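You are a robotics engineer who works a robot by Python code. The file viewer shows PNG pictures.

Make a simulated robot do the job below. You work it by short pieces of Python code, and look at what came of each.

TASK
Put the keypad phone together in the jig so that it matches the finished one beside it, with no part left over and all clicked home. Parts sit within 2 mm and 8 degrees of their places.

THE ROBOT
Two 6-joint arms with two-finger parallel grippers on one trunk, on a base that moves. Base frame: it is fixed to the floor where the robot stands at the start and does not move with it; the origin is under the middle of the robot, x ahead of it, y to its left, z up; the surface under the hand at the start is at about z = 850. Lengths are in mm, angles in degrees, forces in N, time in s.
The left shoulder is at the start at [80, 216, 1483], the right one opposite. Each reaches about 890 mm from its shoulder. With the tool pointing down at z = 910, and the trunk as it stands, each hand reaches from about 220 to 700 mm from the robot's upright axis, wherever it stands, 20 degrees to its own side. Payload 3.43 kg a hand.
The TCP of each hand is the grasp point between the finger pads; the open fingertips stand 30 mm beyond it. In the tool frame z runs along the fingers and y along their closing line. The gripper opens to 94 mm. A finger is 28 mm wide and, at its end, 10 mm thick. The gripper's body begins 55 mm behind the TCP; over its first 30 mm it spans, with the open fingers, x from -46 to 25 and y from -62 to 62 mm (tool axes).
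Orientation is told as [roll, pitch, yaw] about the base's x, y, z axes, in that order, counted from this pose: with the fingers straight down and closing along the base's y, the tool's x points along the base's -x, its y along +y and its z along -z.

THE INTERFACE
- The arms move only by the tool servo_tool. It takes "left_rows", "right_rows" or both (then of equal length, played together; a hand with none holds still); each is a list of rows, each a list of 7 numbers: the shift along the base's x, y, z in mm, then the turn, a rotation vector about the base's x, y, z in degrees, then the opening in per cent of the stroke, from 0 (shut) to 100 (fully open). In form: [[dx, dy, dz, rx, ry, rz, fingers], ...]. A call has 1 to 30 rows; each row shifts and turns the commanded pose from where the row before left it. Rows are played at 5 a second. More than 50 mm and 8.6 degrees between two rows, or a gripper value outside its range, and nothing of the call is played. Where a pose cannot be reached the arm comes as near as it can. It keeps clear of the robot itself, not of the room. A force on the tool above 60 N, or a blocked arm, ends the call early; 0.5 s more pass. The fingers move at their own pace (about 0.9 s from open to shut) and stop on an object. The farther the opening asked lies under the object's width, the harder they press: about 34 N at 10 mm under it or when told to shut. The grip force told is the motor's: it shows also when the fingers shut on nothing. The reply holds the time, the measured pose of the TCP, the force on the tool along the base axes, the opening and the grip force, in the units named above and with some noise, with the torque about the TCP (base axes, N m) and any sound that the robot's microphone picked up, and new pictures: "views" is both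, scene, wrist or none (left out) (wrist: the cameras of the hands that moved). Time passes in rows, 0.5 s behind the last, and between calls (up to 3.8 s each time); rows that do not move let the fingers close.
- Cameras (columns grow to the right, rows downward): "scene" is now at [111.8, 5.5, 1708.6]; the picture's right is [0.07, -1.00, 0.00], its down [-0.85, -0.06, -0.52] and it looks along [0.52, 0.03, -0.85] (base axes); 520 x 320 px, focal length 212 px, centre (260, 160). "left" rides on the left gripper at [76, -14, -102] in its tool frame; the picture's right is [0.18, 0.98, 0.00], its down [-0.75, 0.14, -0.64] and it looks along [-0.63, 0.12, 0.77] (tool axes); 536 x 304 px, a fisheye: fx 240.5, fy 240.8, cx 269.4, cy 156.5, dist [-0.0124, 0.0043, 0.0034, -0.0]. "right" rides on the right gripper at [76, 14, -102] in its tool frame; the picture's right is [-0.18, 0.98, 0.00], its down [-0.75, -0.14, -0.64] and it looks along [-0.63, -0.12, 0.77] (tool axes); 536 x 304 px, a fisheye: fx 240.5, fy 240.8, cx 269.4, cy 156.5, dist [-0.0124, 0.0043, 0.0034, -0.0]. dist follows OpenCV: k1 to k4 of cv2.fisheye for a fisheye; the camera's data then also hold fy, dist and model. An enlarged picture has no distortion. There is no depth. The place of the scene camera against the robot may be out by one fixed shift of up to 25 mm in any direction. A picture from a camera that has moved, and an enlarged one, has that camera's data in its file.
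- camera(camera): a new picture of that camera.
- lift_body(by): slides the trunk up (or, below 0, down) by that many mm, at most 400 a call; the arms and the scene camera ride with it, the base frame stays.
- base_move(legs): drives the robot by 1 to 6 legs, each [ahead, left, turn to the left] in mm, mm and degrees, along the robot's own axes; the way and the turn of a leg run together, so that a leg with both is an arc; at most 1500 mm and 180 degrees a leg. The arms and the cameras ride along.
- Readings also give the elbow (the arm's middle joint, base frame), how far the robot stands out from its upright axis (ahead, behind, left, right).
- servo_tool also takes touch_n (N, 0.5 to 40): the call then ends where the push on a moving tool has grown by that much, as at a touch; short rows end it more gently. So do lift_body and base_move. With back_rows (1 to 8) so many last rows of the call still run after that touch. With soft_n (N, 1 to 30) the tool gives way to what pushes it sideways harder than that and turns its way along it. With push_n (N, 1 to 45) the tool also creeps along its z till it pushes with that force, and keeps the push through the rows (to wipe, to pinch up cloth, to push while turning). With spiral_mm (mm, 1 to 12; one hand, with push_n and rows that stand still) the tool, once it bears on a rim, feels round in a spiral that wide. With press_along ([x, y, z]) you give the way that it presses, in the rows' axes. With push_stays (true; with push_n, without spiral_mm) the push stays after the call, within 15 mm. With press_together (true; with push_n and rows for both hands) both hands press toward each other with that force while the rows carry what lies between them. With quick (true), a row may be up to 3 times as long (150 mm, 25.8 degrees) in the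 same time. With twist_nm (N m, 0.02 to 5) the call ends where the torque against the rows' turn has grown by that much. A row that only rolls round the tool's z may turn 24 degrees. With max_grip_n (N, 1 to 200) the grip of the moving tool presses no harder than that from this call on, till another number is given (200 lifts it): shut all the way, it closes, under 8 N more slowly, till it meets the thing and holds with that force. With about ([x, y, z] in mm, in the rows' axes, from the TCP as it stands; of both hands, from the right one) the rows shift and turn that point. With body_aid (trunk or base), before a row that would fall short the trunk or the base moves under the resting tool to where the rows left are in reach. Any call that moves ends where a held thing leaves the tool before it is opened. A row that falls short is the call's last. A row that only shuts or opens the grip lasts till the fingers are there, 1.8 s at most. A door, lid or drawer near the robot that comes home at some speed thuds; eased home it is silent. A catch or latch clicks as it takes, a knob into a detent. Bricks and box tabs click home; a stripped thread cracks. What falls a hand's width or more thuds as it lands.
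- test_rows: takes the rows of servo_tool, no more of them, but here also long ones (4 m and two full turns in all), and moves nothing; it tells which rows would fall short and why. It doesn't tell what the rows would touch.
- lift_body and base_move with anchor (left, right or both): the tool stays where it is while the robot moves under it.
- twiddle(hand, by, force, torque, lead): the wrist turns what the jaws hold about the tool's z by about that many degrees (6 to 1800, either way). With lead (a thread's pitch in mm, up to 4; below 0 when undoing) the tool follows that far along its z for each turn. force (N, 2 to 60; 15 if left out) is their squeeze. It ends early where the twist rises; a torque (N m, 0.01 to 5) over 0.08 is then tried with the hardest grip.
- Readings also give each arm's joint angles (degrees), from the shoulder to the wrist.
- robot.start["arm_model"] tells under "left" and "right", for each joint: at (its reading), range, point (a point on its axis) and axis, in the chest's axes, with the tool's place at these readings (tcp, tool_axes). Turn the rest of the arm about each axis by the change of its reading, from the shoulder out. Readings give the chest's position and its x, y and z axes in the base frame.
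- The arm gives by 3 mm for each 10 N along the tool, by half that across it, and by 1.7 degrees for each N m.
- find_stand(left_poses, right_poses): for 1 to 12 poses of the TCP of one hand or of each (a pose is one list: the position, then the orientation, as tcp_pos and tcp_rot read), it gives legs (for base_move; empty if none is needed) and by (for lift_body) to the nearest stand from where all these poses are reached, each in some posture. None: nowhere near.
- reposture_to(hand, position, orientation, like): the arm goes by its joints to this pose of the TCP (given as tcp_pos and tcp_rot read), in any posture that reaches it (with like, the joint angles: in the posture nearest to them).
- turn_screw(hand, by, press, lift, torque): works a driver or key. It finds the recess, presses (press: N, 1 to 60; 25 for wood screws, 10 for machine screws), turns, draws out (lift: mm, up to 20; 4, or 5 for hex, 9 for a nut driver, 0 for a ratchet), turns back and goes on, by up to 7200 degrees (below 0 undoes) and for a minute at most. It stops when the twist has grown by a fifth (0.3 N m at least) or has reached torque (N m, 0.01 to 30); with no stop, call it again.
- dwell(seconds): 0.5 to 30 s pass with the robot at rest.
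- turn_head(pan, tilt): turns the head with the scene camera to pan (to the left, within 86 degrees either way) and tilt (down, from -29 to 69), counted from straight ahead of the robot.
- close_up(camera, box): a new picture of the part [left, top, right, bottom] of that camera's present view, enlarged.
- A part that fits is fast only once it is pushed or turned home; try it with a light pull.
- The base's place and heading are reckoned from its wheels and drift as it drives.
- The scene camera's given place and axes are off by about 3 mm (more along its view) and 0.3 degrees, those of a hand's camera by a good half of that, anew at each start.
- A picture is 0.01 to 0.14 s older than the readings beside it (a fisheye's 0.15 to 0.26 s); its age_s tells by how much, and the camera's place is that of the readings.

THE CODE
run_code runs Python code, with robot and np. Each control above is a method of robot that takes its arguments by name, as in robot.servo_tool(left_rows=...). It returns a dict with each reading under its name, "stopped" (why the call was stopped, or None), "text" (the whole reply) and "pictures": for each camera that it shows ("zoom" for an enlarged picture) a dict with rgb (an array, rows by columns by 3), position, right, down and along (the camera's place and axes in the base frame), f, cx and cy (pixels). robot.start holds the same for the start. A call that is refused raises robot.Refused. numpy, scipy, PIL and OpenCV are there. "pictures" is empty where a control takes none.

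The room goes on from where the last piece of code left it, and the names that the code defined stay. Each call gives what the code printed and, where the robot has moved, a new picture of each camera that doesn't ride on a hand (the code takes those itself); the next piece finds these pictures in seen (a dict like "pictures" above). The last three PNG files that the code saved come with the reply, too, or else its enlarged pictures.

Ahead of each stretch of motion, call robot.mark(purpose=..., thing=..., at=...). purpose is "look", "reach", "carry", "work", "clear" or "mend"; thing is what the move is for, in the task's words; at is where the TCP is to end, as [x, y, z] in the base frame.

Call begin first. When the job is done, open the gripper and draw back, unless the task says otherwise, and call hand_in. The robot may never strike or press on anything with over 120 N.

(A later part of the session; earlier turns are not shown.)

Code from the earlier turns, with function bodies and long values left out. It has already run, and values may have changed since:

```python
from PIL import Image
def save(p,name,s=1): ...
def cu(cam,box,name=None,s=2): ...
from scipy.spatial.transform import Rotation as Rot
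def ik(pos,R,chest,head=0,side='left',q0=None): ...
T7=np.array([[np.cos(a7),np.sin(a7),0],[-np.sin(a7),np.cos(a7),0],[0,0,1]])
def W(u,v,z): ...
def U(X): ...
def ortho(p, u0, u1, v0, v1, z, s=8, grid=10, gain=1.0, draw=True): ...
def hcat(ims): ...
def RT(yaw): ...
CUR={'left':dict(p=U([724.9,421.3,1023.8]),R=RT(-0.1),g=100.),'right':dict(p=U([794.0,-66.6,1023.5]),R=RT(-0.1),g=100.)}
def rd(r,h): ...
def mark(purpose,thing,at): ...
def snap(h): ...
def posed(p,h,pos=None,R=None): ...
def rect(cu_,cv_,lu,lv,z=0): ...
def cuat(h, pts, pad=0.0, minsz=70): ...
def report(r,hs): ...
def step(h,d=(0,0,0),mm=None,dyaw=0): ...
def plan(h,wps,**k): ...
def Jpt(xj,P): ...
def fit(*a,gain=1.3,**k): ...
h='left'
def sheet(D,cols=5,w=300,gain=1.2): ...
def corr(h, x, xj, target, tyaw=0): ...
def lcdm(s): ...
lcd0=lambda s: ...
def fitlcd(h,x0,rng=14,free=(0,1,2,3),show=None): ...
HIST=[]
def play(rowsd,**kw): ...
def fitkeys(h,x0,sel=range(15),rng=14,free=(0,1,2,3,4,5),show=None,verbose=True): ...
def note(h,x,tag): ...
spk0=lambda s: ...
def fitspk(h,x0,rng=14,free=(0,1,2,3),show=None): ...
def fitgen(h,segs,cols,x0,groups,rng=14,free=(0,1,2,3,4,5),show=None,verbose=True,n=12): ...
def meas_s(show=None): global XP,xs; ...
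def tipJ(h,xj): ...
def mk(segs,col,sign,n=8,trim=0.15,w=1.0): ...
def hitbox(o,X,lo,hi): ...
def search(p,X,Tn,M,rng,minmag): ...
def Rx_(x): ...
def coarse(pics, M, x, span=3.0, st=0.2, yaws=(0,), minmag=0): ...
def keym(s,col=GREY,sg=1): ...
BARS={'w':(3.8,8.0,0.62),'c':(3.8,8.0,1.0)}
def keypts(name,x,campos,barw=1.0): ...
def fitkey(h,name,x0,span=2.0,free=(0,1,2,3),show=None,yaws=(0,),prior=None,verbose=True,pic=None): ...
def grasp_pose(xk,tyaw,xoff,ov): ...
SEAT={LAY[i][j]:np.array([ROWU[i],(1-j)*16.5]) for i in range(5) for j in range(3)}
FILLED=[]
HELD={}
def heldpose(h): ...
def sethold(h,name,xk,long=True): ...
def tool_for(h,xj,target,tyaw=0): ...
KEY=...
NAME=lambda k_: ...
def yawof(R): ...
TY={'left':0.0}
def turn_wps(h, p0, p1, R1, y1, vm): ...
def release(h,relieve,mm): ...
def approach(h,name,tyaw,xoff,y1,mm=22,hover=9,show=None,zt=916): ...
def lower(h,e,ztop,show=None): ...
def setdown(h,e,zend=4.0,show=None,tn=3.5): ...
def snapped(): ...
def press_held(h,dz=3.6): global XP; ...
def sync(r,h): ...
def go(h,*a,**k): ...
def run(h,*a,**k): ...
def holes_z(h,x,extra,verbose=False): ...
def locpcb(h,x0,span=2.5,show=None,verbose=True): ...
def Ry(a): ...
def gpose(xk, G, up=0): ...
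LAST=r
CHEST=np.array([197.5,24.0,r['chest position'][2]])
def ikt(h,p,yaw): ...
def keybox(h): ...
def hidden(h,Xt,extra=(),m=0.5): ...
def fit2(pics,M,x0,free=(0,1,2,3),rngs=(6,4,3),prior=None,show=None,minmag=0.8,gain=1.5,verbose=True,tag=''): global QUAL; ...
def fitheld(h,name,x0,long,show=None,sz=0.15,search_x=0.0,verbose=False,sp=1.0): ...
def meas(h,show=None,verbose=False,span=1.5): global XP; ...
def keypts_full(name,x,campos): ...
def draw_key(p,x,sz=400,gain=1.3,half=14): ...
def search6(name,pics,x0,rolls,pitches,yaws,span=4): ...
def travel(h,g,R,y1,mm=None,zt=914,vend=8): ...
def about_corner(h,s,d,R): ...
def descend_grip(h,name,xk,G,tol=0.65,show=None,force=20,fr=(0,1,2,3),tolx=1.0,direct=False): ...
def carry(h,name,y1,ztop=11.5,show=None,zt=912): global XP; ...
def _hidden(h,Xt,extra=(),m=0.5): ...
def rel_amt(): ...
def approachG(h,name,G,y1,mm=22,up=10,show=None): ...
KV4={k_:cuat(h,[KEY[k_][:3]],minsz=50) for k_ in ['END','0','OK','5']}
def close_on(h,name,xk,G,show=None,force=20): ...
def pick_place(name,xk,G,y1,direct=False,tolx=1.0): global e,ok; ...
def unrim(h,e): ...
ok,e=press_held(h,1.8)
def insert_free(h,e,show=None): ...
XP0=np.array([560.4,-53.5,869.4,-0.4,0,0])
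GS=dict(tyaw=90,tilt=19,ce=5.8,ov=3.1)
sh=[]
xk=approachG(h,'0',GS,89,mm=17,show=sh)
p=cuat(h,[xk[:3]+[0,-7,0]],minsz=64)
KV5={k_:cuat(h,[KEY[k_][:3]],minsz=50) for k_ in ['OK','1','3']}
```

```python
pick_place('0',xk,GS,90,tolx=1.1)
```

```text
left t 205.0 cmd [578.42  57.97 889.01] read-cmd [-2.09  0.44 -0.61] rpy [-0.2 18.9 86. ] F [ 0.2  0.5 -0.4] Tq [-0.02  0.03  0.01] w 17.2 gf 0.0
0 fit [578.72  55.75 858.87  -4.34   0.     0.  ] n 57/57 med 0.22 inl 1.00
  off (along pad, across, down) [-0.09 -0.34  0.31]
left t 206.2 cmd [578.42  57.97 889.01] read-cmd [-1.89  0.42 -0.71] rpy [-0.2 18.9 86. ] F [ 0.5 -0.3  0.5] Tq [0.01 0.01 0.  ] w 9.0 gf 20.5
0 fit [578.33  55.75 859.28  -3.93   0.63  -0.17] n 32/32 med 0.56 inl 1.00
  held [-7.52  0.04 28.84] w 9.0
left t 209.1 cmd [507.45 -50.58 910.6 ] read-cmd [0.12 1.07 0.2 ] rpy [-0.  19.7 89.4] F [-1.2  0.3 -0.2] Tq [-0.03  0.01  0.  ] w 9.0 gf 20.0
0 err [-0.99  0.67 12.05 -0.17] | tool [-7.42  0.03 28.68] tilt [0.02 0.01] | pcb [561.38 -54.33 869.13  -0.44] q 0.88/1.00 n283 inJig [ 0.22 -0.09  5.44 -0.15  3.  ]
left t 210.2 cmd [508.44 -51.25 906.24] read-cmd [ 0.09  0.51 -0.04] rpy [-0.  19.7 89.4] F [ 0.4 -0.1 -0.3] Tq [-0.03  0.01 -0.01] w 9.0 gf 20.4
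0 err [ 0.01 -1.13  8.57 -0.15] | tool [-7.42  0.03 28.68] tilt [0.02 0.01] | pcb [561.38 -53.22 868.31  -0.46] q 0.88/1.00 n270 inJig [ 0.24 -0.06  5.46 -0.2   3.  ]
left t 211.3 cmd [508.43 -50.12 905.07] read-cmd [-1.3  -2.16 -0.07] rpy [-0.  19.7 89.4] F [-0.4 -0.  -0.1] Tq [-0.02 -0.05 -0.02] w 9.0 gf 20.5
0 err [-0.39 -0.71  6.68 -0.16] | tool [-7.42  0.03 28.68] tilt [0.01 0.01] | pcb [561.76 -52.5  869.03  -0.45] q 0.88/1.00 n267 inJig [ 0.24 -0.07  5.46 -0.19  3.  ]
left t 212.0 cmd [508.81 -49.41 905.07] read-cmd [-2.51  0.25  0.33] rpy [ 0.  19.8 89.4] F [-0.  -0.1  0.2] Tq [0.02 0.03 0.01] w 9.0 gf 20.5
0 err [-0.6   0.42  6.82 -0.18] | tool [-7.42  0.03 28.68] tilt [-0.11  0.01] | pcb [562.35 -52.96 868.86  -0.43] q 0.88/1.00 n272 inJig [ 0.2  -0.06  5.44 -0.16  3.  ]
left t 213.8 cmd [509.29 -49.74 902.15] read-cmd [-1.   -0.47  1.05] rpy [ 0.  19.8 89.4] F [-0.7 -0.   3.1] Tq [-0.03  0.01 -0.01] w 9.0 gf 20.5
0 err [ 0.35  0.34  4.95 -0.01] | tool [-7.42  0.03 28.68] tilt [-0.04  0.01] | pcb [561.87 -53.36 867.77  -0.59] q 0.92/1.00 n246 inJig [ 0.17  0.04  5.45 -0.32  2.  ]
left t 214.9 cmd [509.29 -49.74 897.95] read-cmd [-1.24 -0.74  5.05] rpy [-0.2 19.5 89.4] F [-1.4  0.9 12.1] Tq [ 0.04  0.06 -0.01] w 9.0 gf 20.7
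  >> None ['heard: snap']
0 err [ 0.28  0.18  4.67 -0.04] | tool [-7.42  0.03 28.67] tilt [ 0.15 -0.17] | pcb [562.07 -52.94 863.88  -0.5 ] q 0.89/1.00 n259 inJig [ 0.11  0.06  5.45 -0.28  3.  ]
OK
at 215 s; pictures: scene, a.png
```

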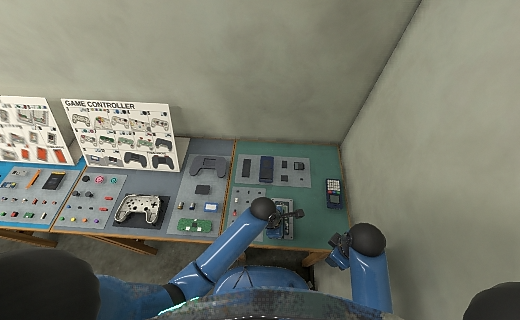

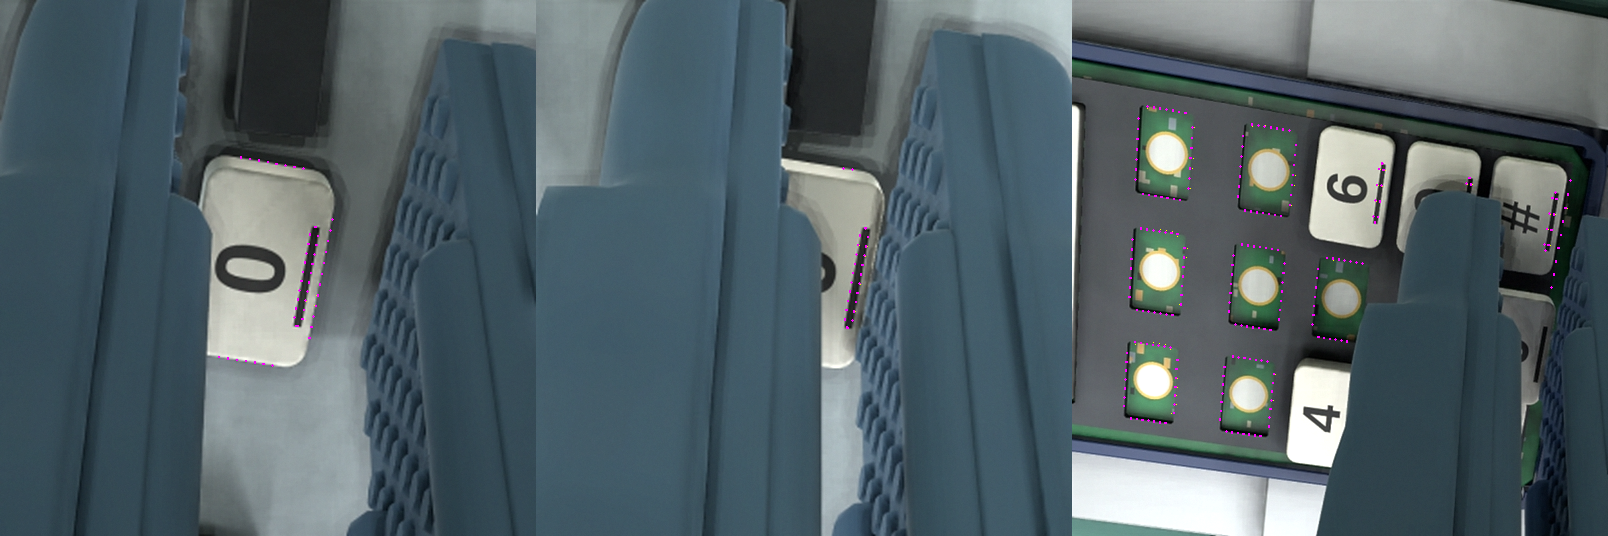

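```python
pk_=KV5['OK']
xo=fit([pk_],lambda s: rect(0,0,s[0],15,-0.15),[608,42.5,859.5,181,0,0,10],free=(0,1,3),signs=[1]*4,col=(1,0,-0.6),rngs=(25,10),n=14,minmag=0.5)
ortho(pk_,598,624,30,54,859.3,s=28,grid=2,gain=1.3).save('b.png')
release(h,rel_amt(),14)
GOK=dict(tyaw=180,tilt=20,ce=3.8,ov=3.1)
KEY['OK']=(608,42.5,859.6,181); BARS['c']=(3.8,8.0,0.8)
sh=[]; xk=approachG(h,'OK',GOK,1,show=sh)
p=cuat(h,[xk[:3]+[3,0,0]],minsz=50); hcat(sh+[ortho(p,598,622,30,54,xk[2],s=22,grid=2,gain=1.4)]).save('a.png')
```

```text
fit [608.63  42.87 859.5  183.47   0.     0.    10.  ] n 56 med 0.71 inl 0.84
left t 215.8 cmd [509.29 -49.74 902.15] read-cmd [-1.57  0.61  0.15] rpy [ 0.  19.5 89.4] F [-0.2  0.1  0.7] Tq [ 0.04 -0.01 -0.02] w 13.9 gf 0.0
(array([ -23.,   13.,    0.,   81.,    9., -111.,   26.]), 0.0)
left t 219.9 cmd [608.9   42.52 902.58] read-cmd [-2.55 -1.25  1.12] rpy [-0.1 20.2  1.1] F [ 0.5 -0.6 -0.5] Tq [ 0.02 -0.01 -0.02] w 21.7 gf 0.0
OK fit [610.18  42.51 859.48 183.88   0.     0.  ] n 58/62 med 0.32 inl 0.90
at 220 s; pictures: scene, b.png, a.png
```

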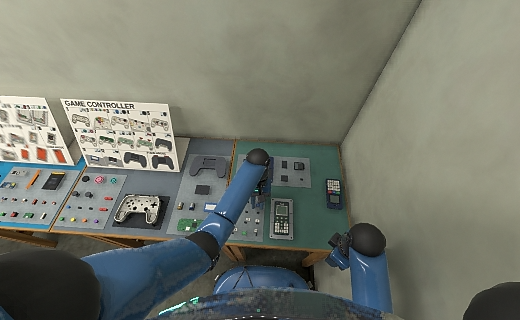

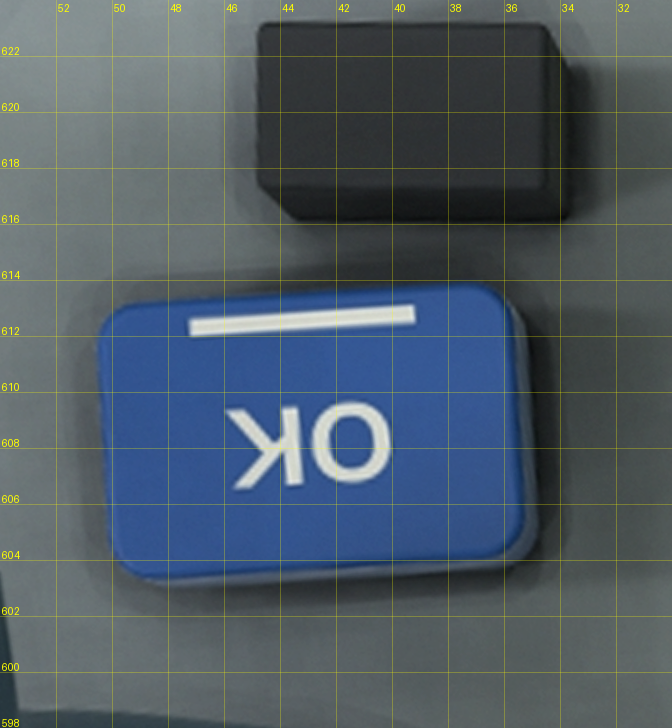

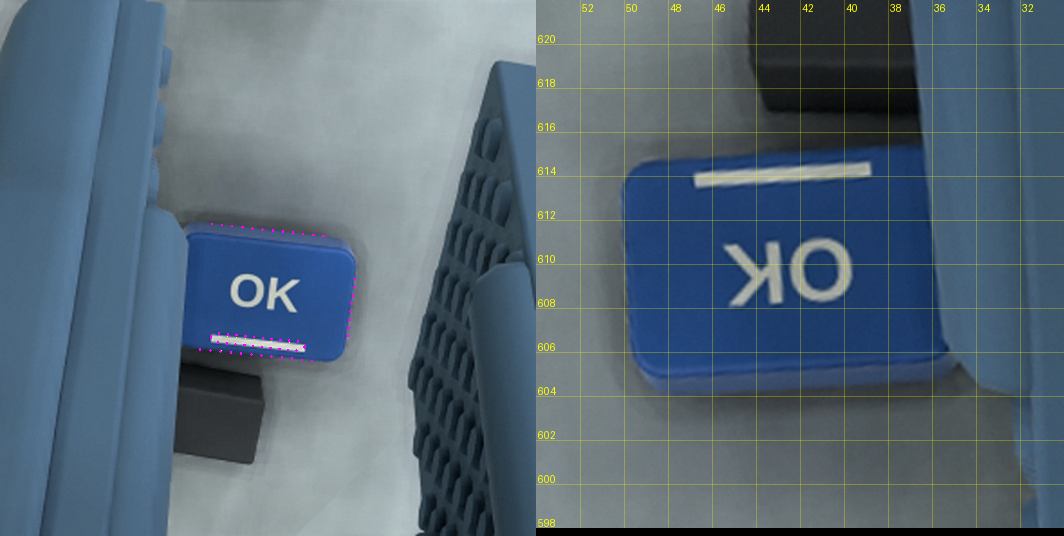

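```python
best=None
for bo in (3.8,3.85,3.9,3.95):
    BARS['c']=(bo,8.05,0.66); x_=fitkey(h,'OK',xk,span=0,verbose=False); print(bo,x_,QUAL)
    if best is None or QUAL['med']<best[0]: best=(QUAL['med'],bo,x_)
BARS['c']=(best[1],8.05,0.66); xk=best[2]
def turn_wps(h,p0,p1,R1,y1,vm):
    y0=TY[h]; n=int(abs(y1-y0)//100)+1; o=[]
    tl=lambda R: np.degrees(np.arcsin(np.clip(R[2,0],-1,1)))   # lean about the closing line
    t0,t1=tl(CUR[h]['R']),tl(R1)
    for i in range(1,n): o.append((p0+(p1-p0)*i/n,RT(y0+(y1-y0)*i/n)@Ry(t0+(t1-t0)*i/n),None,vm))
    o.append((p1,R1,None,vm)); TY[h]=y1
    return o
print(np.degrees(np.arcsin((RT(30)@Ry(20))[2,0])))
g_,R_=gpose(np.r_[Jpt(XP0,[*SEAT['OK'],12]),0,0,0],GOK)
print(ik(W(*g_),T7.T@R_,CHEST,7.0,h,q0=[-44,0,0,100,0,-90,-130]))
pick_place('OK',xk,GOK,180,tolx=0.9)
```

```text
3.8 [610.28  42.52 859.32 184.2    0.     0.  ] {'n': 61, 'tot': 62, 'med': 0.42694060120632693, 'inl': 0.9016393442622951}
3.85 [610.28  42.54 859.14 183.95   0.     0.  ] {'n': 62, 'tot': 62, 'med': 0.33330175853741706, 'inl': 1.0}
3.9 [610.32  42.58 858.86 183.78   0.     0.  ] {'n': 62, 'tot': 62, 'med': 0.2320249510541417, 'inl': 1.0}
3.95 [610.36  42.61 858.54 183.69   0.     0.  ] {'n': 62, 'tot': 62, 'med': 0.19476685126420218, 'inl': 1.0}
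19.999999999999996
(array([ -52.21,   -2.78,    0.  ,   99.51,  -15.76,  -84.41, -127.84]), np.float64(4.752328952522555e-13))
left t 222.0 cmd [611.26  42.67 888.41] read-cmd [-0.84 -0.29 -0.51] rpy [-0.2 20.   3.3] F [ 0.1 -0.5  0. ] Tq [0.   0.01 0.01] w 21.7 gf 0.0
OK fit [608.71  42.35 859.17 183.52   0.     0.  ] n 62/62 med 0.09 inl 1.00
  off (along pad, across, down) [ 1.66 -0.07 -0.63]
left t 223.0 cmd [609.61  42.5  889.05] read-cmd [-2.    0.73  0.55] rpy [-0.1 20.   3.4] F [ 0.7 -0.9 -0.5] Tq [0.   0.01 0.02] w 21.7 gf 0.2
OK fit [609.03  42.32 858.26 183.58   0.     0.  ] n 62/62 med 0.09 inl 1.00
  off (along pad, across, down) [-0.32 -0.09  0.91]
left t 223.7 cmd [609.93  42.43 888.13] read-cmd [-1.95  1.36  0.27] rpy [-0.2 20.   3.3] F [ 0.4  0.2 -0.2] Tq [-0.02 -0.03  0.03] w 21.7 gf 0.0
OK fit [609.24  42.26 858.7  183.57   0.     0.  ] n 62/62 med 0.10 inl 1.00
  off (along pad, across, down) [-0.21 -0.03 -0.45]
left t 224.9 cmd [609.93  42.43 888.13] read-cmd [-1.46  1.3   0.77] rpy [-0.2 19.9  3.9] F [ 0.5 -0.7  0.2] Tq [-0.01  0.01 -0.02] w 14.1 gf 19.0
OK fit [609.08  42.26 858.82 184.05   0.16   0.02] n 28/28 med 0.18 inl 0.82
  held [-9.18 -0.01 27.85] w 14.1
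NOT DONE
at 225 s; pictures: scene, a.png
```

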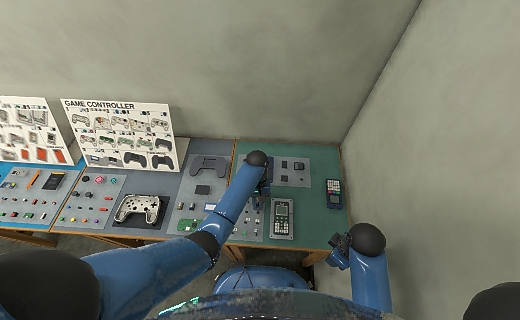

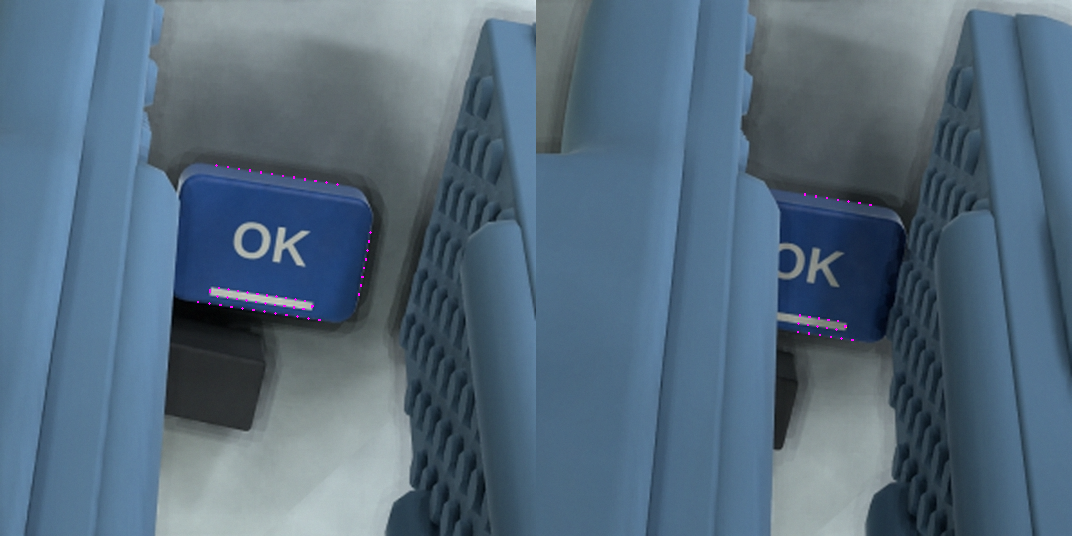

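```python
sh=[]; e=carry(h,'OK',180,show=sh); hcat(sh[:3]).save('a.png')
if max(abs(e[0]),abs(e[1]))<3.5 and abs(e[3])<3 and QUAL['inl']>0.75: ok,e,_=insert_free(h,e); print(ok)
```

```text
left t 230.3 cmd [556.54 -53.49 910.21] read-cmd [14.   26.47  4.59] rpy [  0.2  19.9 134.1] F [ 0.2  0.2 -0.6] Tq [ 0.02  0.01 -0.01] w 14.1 gf 19.4
OK err [  3.4    0.69  10.8  -45.52] | tool [-9.19 -0.01 27.76] tilt [-0.22 -0.04] | pcb [556.61 -54.84 870.18  -0.36] q 0.74/1.00 n23 inJig None
at 230 s; pictures: scene, a.png
```

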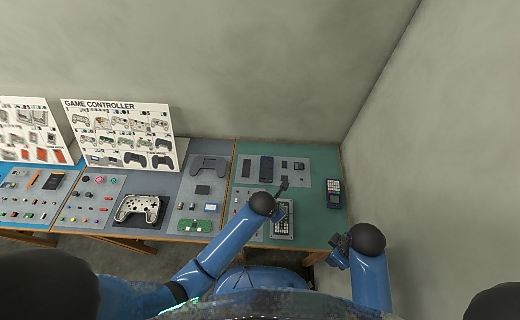

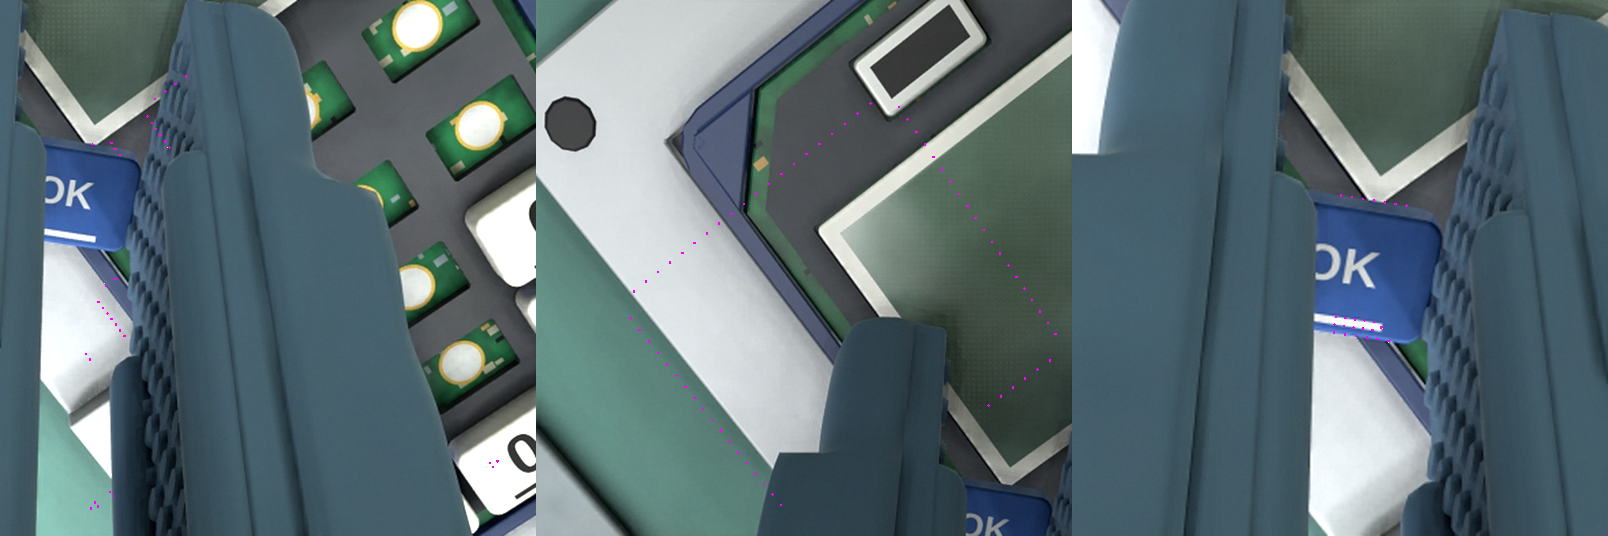

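```python
print(LAST['text']); print(HIST[-1]['rows'].round(1)); print(len(HIST[-1]['rows']))
```

```text
t: 230.3
left_tcp_pos: [569.5, 43.7, 914.8]
left_tcp_rot: [0.2, 19.9, 141.2]
left_force: [0.2, 0.2, -0.6]
left_mean force: [0.07, 0.07, 0.01]
left_wrist_torque: [0.02, 0.01, -0.01]
left_gripper_width: 14.1
left_finger_force: 19.4
left_joint angles: [-38.3, -7.5, 0.0, 105.1, 2.8, -77.9, 172.4]
left_elbow: [241.9, 254.7, 1099.9]
right_tcp_pos: [448.8, -160.3, 981.5]
right_tcp_rot: [-0.1, 0.1, 57.1]
right_force: [0.4, 0.1, -0.3]
right_mean force: [-0.09, 0.2, -0.2]
right_wrist_torque: [0.0, 0.0, 0.01]
right_gripper_width: 49.6
right_finger_force: 0.1
right_joint angles: [-1.3, -33.7, 0.0, 137.9, -0.2, -104.1, -48.9]
right_elbow: [136.6, -206.8, 1143.2]
left joints allow a turn about the tool's z of: [340.0, 0.0]
trunk travel left (down, up): [-799.0, 41.0]
robot x, y, heading: [196.3, 27.7, 7.2]
stands out: [430.0, 370.0, 332.0, 325.0]
chest position: [197.9, 23.9, 1468.0]
chest axes: [[0.9926, 0.1217, -0.0001], [-0.1217, 0.9926, 0.0001], [0.0001, -0.0001, 1.0]]
head pan, tilt: [3.8, 58.4]
[[ 0.   0.   0.9  0.   0.   0.   0. ]
 [ 0.   0.   2.7  0.   0.   0.   0. ]
 [ 0.   0.   7.8  0.   0.   0.   0. ]
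 [-0.7 -1.8  8.5  0.   0.   0.   0. ]
 [-3.2 -7.9  5.3  0.   0.   4.5  0. ]
 [-1.6 -4.   0.1  0.   0.   7.6  0. ]
 [-1.6 -4.   0.1  0.   0.   7.6  0. ]
 [-1.6 -4.   0.1  0.   0.   7.6  0. ]
 [-1.6 -4.   0.1  0.   0.   7.6  0. ]
 [-1.6 -4.   0.1  0.   0.   7.6  0. ]
 [-1.6 -4.   0.1  0.   0.   7.6  0. ]
 [-1.6 -4.   0.1  0.   0.   7.6  0. ]
 [-1.6 -4.   0.1  0.   0.   7.6  0. ]
 [-1.6 -4.   0.1  0.   0.   7.6  0. ]
 [-1.6 -4.   0.1  0.   0.   7.6  0. ]
 [-1.6 -4.   0.1  0.   0.   7.6  0. ]
 [-1.6 -3.9  0.1  0.  -0.   7.6  0. ]
 [-1.6 -3.9  0.1  0.  -0.   7.6  0. ]
 [-1.6 -3.9  0.1  0.  -0.   7.6  0. ]
 [-1.6 -3.9  0.1  0.  -0.   7.6  0. ]
 [-1.6 -3.9  0.1  0.  -0.   7.6  0. ]
 [-1.6 -3.9  0.1  0.  -0.   7.6  0. ]
 [-1.6 -3.9  0.1  0.  -0.   7.6  0. ]
 [-1.6 -3.9  0.1  0.  -0.   7.6  0. ]
 [-1.6 -3.9  0.1  0.  -0.   7.6  0. ]
 [-1.6 -3.9  0.1  0.  -0.   7.6  0. ]
 [-1.6 -3.9  0.1  0.  -0.   7.6  0. ]
 [-1.3 -3.2 -1.3  0.  -0.   4.2  0. ]
 [-0.8 -1.9 -2.3  0.   0.   0.   0. ]
 [-0.3 -0.7 -0.9  0.   0.   0.   0. ]
 [ 0.   0.   0.   0.   0.   0.   0. ]
 [ 0.   0.   0.   0.   0.   0.   0. ]
 [ 0.   0.   0.   0.   0.   0.   0. ]]
33
at 230 s; pictures: none, as the robot has not moved
```

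```python
def _play(rowsd,**kw):
    n=max(len(v) for v in rowsd.values())
    for h_,v in rowsd.items():
        while len(v)<n: v.append([0,0,0,0,0,0,v[-1][6]])
    k=int(np.ceil(n/30)); m=30 if n%30>5 or n<=30 or n%30==0 else int(np.ceil(n/k))
    for i in range(0,n,m):
        r=robot.servo_tool(**{h_+'_rows':v[i:i+m] for h_,v in rowsd.items()},**kw)
        if i+m<n:
            ex=[l for l in r['text'].split('\n') if not l.startswith(('left_','right_','t:','trunk','robot x','stands','chest','head','right joints allow','left joints allow'))]
            if ex: print('  (first part)',ex); break
        if r['stopped']: break
    global LAST; LAST=r
    return r
print(robot.test_rows(left_rows=[[0,0,0,0,0,0,0]])['text'])
print(robot.test_rows(left_rows=[[0,0,0,0,0,-5,0]])['text'])
print(robot.test_rows(left_rows=[[0,0,0,0,0,5,0]])['text'])
CUR[h]['p']=rd(LAST,h)[0]; sync(LAST,h)
zax=T7.T@CUR[h]['R'][:,2]; print(zax)
prof=np.array([6,16]+[22.2]*12+[18,7.6]); print(prof.sum())
rows=[[0,0,0,*[float(t) for t in zax*a],0] for a in prof]
print(robot.test_rows(left_rows=rows)['text'])
```

```text
every row is in reach
every row is in reach
left hand would fall short: row 1 (row 1: joint 6 at its end (1 is at the shoulder); short by 2.0 mm and 5.0 degrees; no clear posture reaches the last pose from here; it does with the base 100.0 mm ahead and 0.0 to the left; it does with the tool turned by [12.0, -8.0, 5.0] degrees about the base axes; with body_aid the robot looks for a place from which the rows are in reach)
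[ 0.26 -0.22 -0.94]
314.0
every row is in reach
at 230 s; pictures: scene
```

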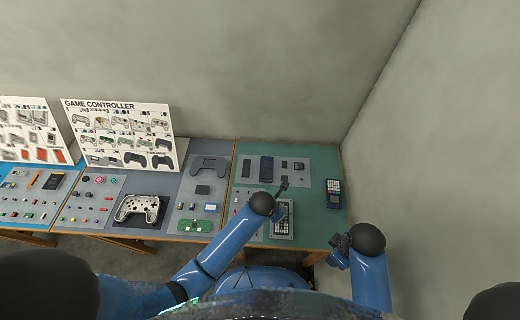

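```python
g,R=tool_for(h,XP0,[*SEAT['OK'],11.5])
mark('mend','OK key',g)
c=CUR[h]; pre=[step(h,(0,0,3)),step(h,(0,0,4))]
c['R']=Rot.from_rotvec(np.radians(314)*c['R'][:,2]).as_matrix()@c['R']
rest,end=plan(h,[(g+[0,1,6],R,None,12),(g,None,None,4)])
allrows=pre+rows+rest+[[0,0,0,0,0,0,0]]*3; print(len(allrows))
t_=robot.test_rows(left_rows=allrows[:30])['text']; print(t_)
r=play({h:allrows}); CUR[h]=end; report(r,[h]); sync(r,h); TY[h]=-180; print(r['left_joint angles'])
XP=XP0.copy(); sh=[]; e=meas(h,sh,span=4); hcat(sh[:3]).save('a.png')
```

```text
27
every row is in reach
left t 235.8 cmd [556.54 -53.49 910.21] read-cmd [-2.15 -1.25  0.89] rpy [  0.3  20.1 179.6] F [-1.2  0.1 -0.6] Tq [ 0.01 -0.02  0.01] w 14.1 gf 19.6
[-52.6, -3.1, 0.0, 99.7, -15.7, -84.0, -127.8]
OK err [-2.53 -1.71 11.66  0.27] | tool [-9.2  -0.01 27.76] tilt [-0.31 -0.19] | pcb [563.01 -52.03 869.33  -0.67] q 0.98/1.00 n82 inJig [ 0.42  0.09  5.4  -0.26  2.  ]
at 236 s; pictures: scene, a.png
```

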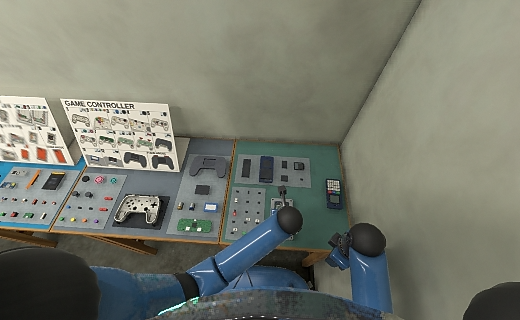

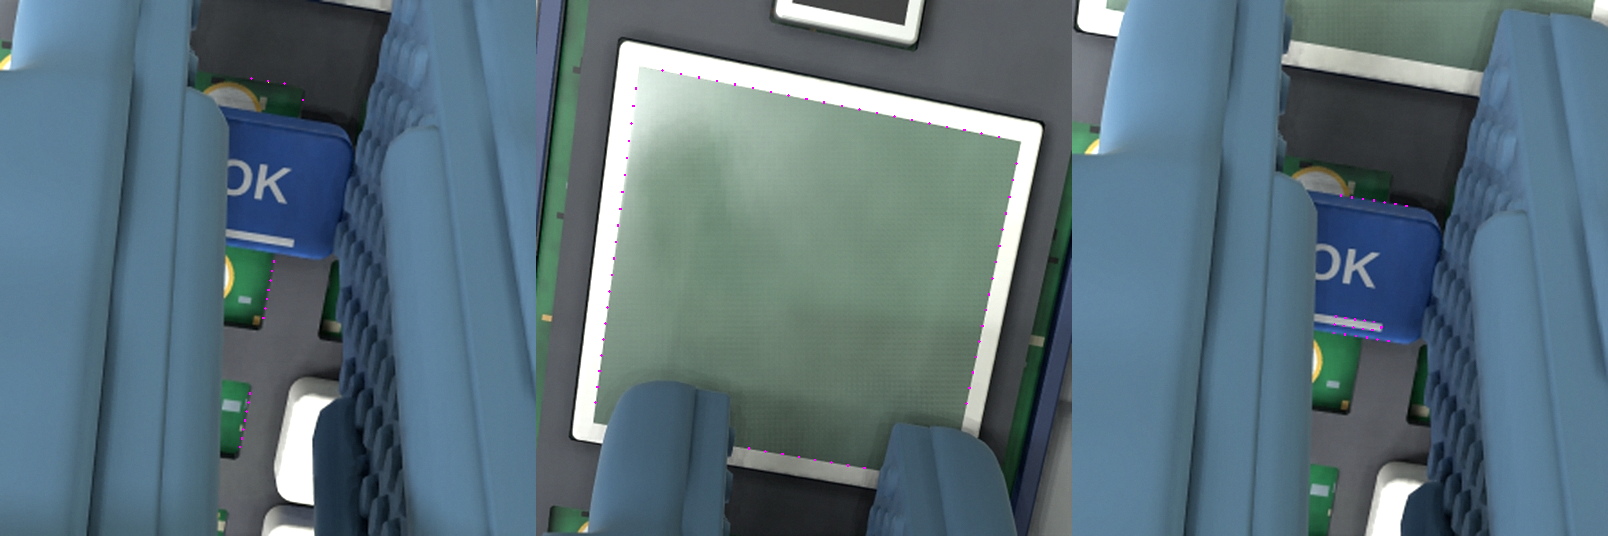

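```python
mark('carry','OK key',CUR[h]['p']+[2.5,1.7,-7])
ok,e,_=insert_free(h,e); print(ok)
```

```text
left t 236.9 cmd [559.07 -51.78 906.26] read-cmd [-3.21 -0.82 -0.76] rpy [  0.3  20.1 179.6] F [ 0.1 -0.  -0.4] Tq [-0.03 -0.01  0.02] w 14.1 gf 19.3
OK err [-0.05 -0.18  7.76  0.29] | tool [-9.19 -0.01 27.76] tilt [-0.31 -0.25] | pcb [563.05 -51.82 869.27  -0.7 ] q 0.99/1.00 n75 inJig [ 0.4   0.09  5.41 -0.27  2.  ]
left t 238.9 cmd [559.1  -51.64 902.4 ] read-cmd [-2.34 -0.98  1.5 ] rpy [  0.3  20.1 179.6] F [-0.2  0.8  0.4] Tq [ 0.03 -0.   -0.03] w 14.1 gf 19.6
OK err [0.36 0.19 4.51 0.28] | tool [-9.21 -0.   27.77] tilt [-0.31  0.25] | pcb [562.61 -52.04 868.65  -0.69] q 0.96/1.00 n75 inJig [ 0.42  0.08  5.41 -0.27  2.  ]
left t 240.0 cmd [559.1  -51.64 898.2 ] read-cmd [-2.46 -1.17  5.3 ] rpy [  0.3  20.3 179.6] F [-0.6  2.2 12.4] Tq [ 0.07  0.03 -0.03] w 14.1 gf 19.1
  >> None ['heard: snap']
OK err [0.21 0.04 4.18 0.31] | tool [-9.21 -0.   27.78] tilt [-0.31  0.23] | pcb [562.86 -51.89 864.77  -0.72] q 0.99/1.00 n74 inJig [ 0.41  0.03  5.4  -0.27  2.  ]
True
at 240 s; pictures: scene, 630_zoom.png, 631_zoom.png, 632_zoom.png
```

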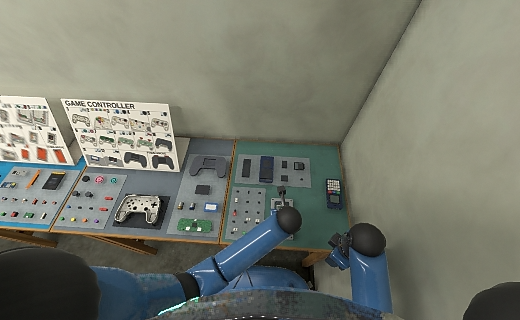

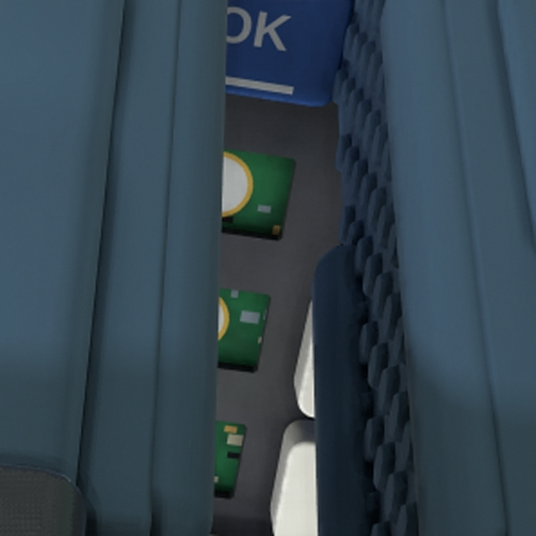

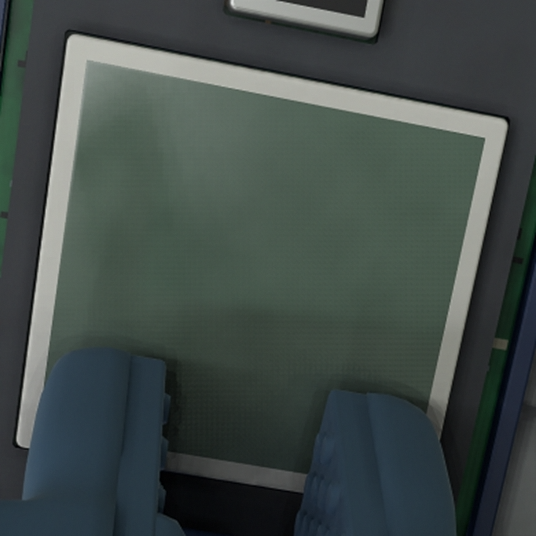

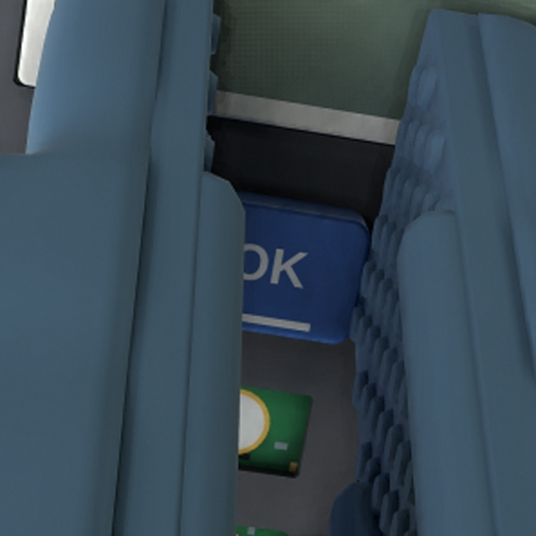

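```python
def release(h,relieve,mm):
    mark('clear',NAME(HELD[h]['name']),CUR[h]['p']+[0,0,12])
    rows=[step(h,(0,0,relieve/2)),step(h,(0,0,relieve/2)),step(h,mm=mm)]
    r=run(h,rows); FILLED.append(HELD[h]['name']); del HELD[h]
    CUR[h]['p']=CUR[h]['p']-np.r_[(XP[:2]-XP0[:2])*0.8,0]
def ikt(h,p,yaw,q0=None):
    R=RT(yaw) if np.isscalar(yaw) else yaw
    q,e_=ik(W(*p),T7.T@R,CHEST,7.0,h,q0=q0 if q0 is not None else LAST[h+'_joint angles']); return q.round(0),round(float(e_),1)
GE=dict(tyaw=-90,tilt=19,ce=5.8,ov=3.1)
xEn=search6('END',[KV4['END']],[564.4,131.5,861],(35,),(0,),(-87,))
g,R=gpose(np.array([565.5,131.5,857,-87,0,0]),dict(GE,ce=3,ov=0),14); print(g,ikt(h,g+[0,0,8],R))
for k_ in ('END','CALL'): print(ikt(h,*gpose(np.r_[Jpt(XP0,[*SEAT[k_],16]),0,0,0],GE)))
print(ikt(h,*gpose(np.array([492,85,885,0,0,0]),GE)))
```

```text
END [(0.89, [562.8, 132.3, 862.1, -88.9, 36.8, 1.6])]
[565.97 131.52 903.92] (array([ -21.,  -19.,    0.,  114.,   -8.,  -78., -155.]), 0.0)
(array([ -52.,   15.,    0.,   78.,  -12., -108.,  -40.]), 0.0)
(array([ -49.,   11.,    0.,   84.,  -13., -109.,  -44.]), 0.0)
(array([ -43.,  -10.,    0.,  108.,  -15., -110.,  -50.]), 0.0)
at 240 s; pictures: none, as the robot has not moved
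```

```python
import types
names=[k for k,v in globals().items() if isinstance(v,types.FunctionType)]
release(h,rel_amt(),19)
GE=dict(tyaw=-90,tilt=19,ce=5.8,ov=3.1)
g,R=gpose(np.array([565.5,131.5,857,-87,0,0]),dict(GE,ce=3,ov=0),14)
print(g,ikt(h,g,R))
mark('reach',NAME('END'),g-[0,0,14])
travel(h,g,R,-177,17)
p=cuat(h,[[565,131.5,860]],minsz=90)
xe=search6('END',[p],np.array([564,131.5,861.5]),(0,20,36),(0,),(-88,))
hcat([Image.fromarray(p['rgb']),draw_key(p,xe)]).save('a.png')
ortho(p,545,590,110,150,861,s=14,grid=5,gain=1.3).save('b.png')
save(snap(h),'c.png',2)
```

```text
left t 241.4 cmd [559.1  -51.64 902.4 ] read-cmd [-2.4  -1.48 -0.2 ] rpy [  0.   20.2 179.7] F [0.  0.  0.3] Tq [0.   0.   0.02] w 22.4 gf 0.0
[565.97 131.52 903.92] (array([ -21.,  -19.,    0.,  113.,   -8.,  -77., -155.]), 0.0)
left t 244.3 cmd [565.97 131.52 903.92] read-cmd [-1.45 -0.5   0.78] rpy [  -0.1   18.7 -177. ] F [-0.1 -0.1 -0.1] Tq [ 0.02 -0.    0.01] w 17.1 gf 0.2
END [(0.45, [565.9, 128.8, 860.7, -85.9, 39.1, 6.5]), (0.45, [566.9, 128.8, 861.8, -93.5, 11.3, 5.3])]
at 244 s; pictures: scene, a.png, b.png, c.png
```

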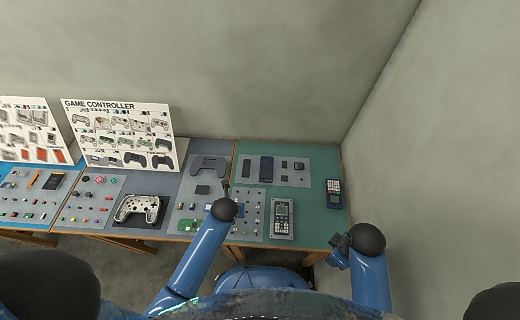

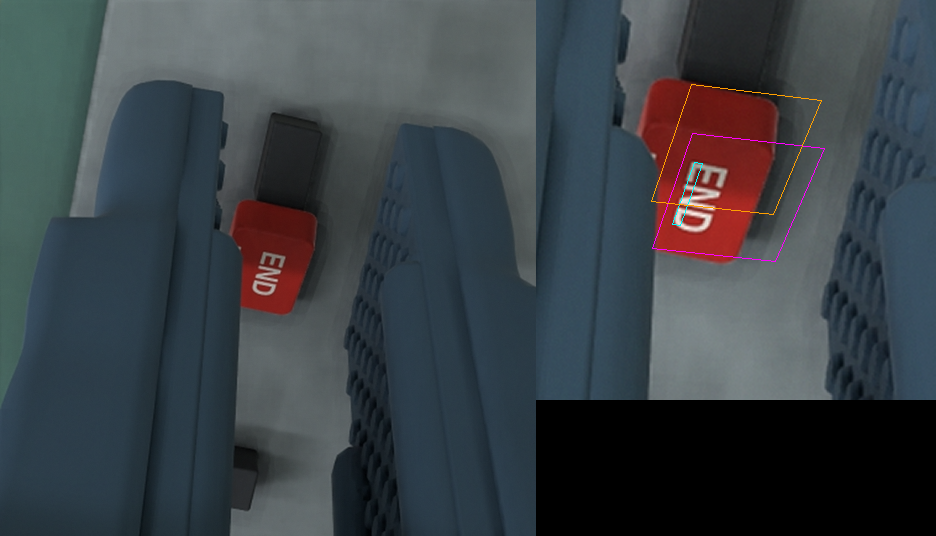

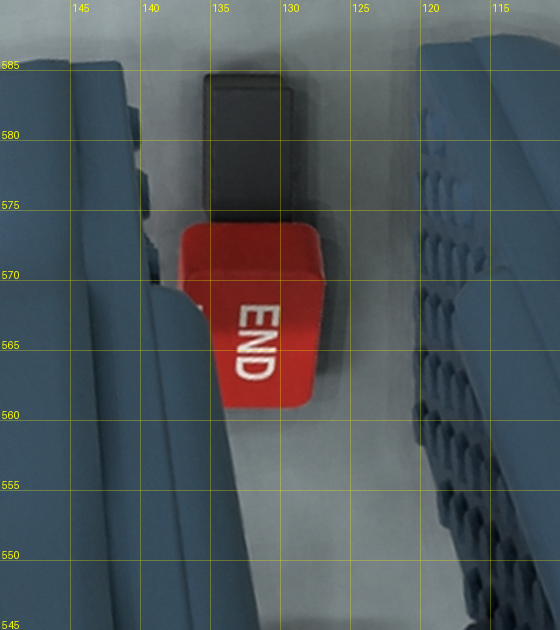

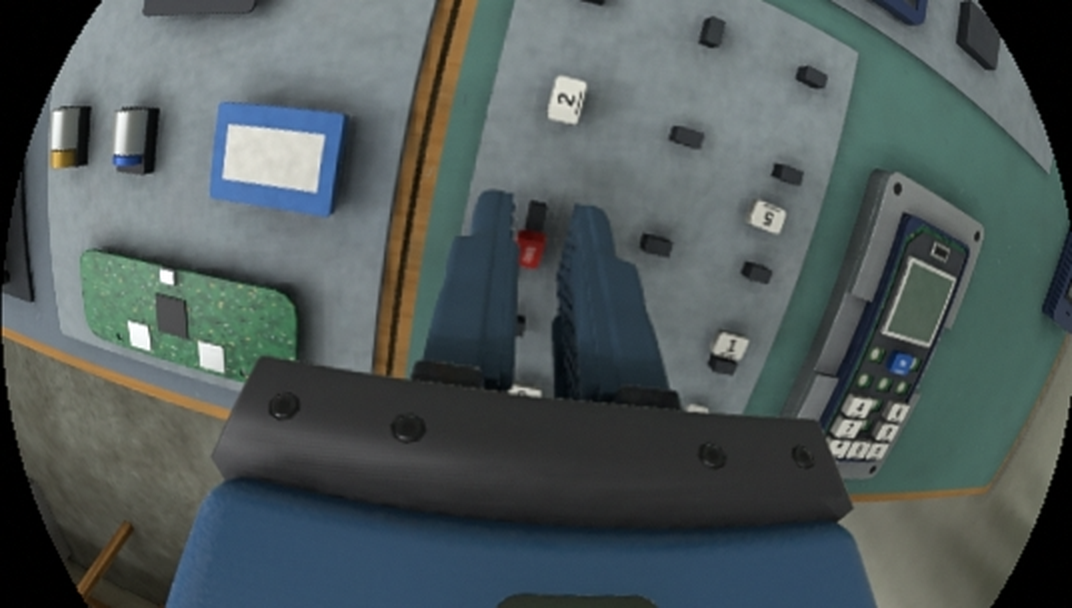

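```python
pf=posed(snap(h),h)
a=ortho(pf,470,690,-100,170,860,s=4,grid=20,gain=1.2); a.save('a.png')
z=cu('left',[340,80,420,200],'b.png',2)
z=cu('scene',[205,175,305,245],'c.png',2)
```

```text
at 244 s; pictures: a.png, b.png, c.png
```

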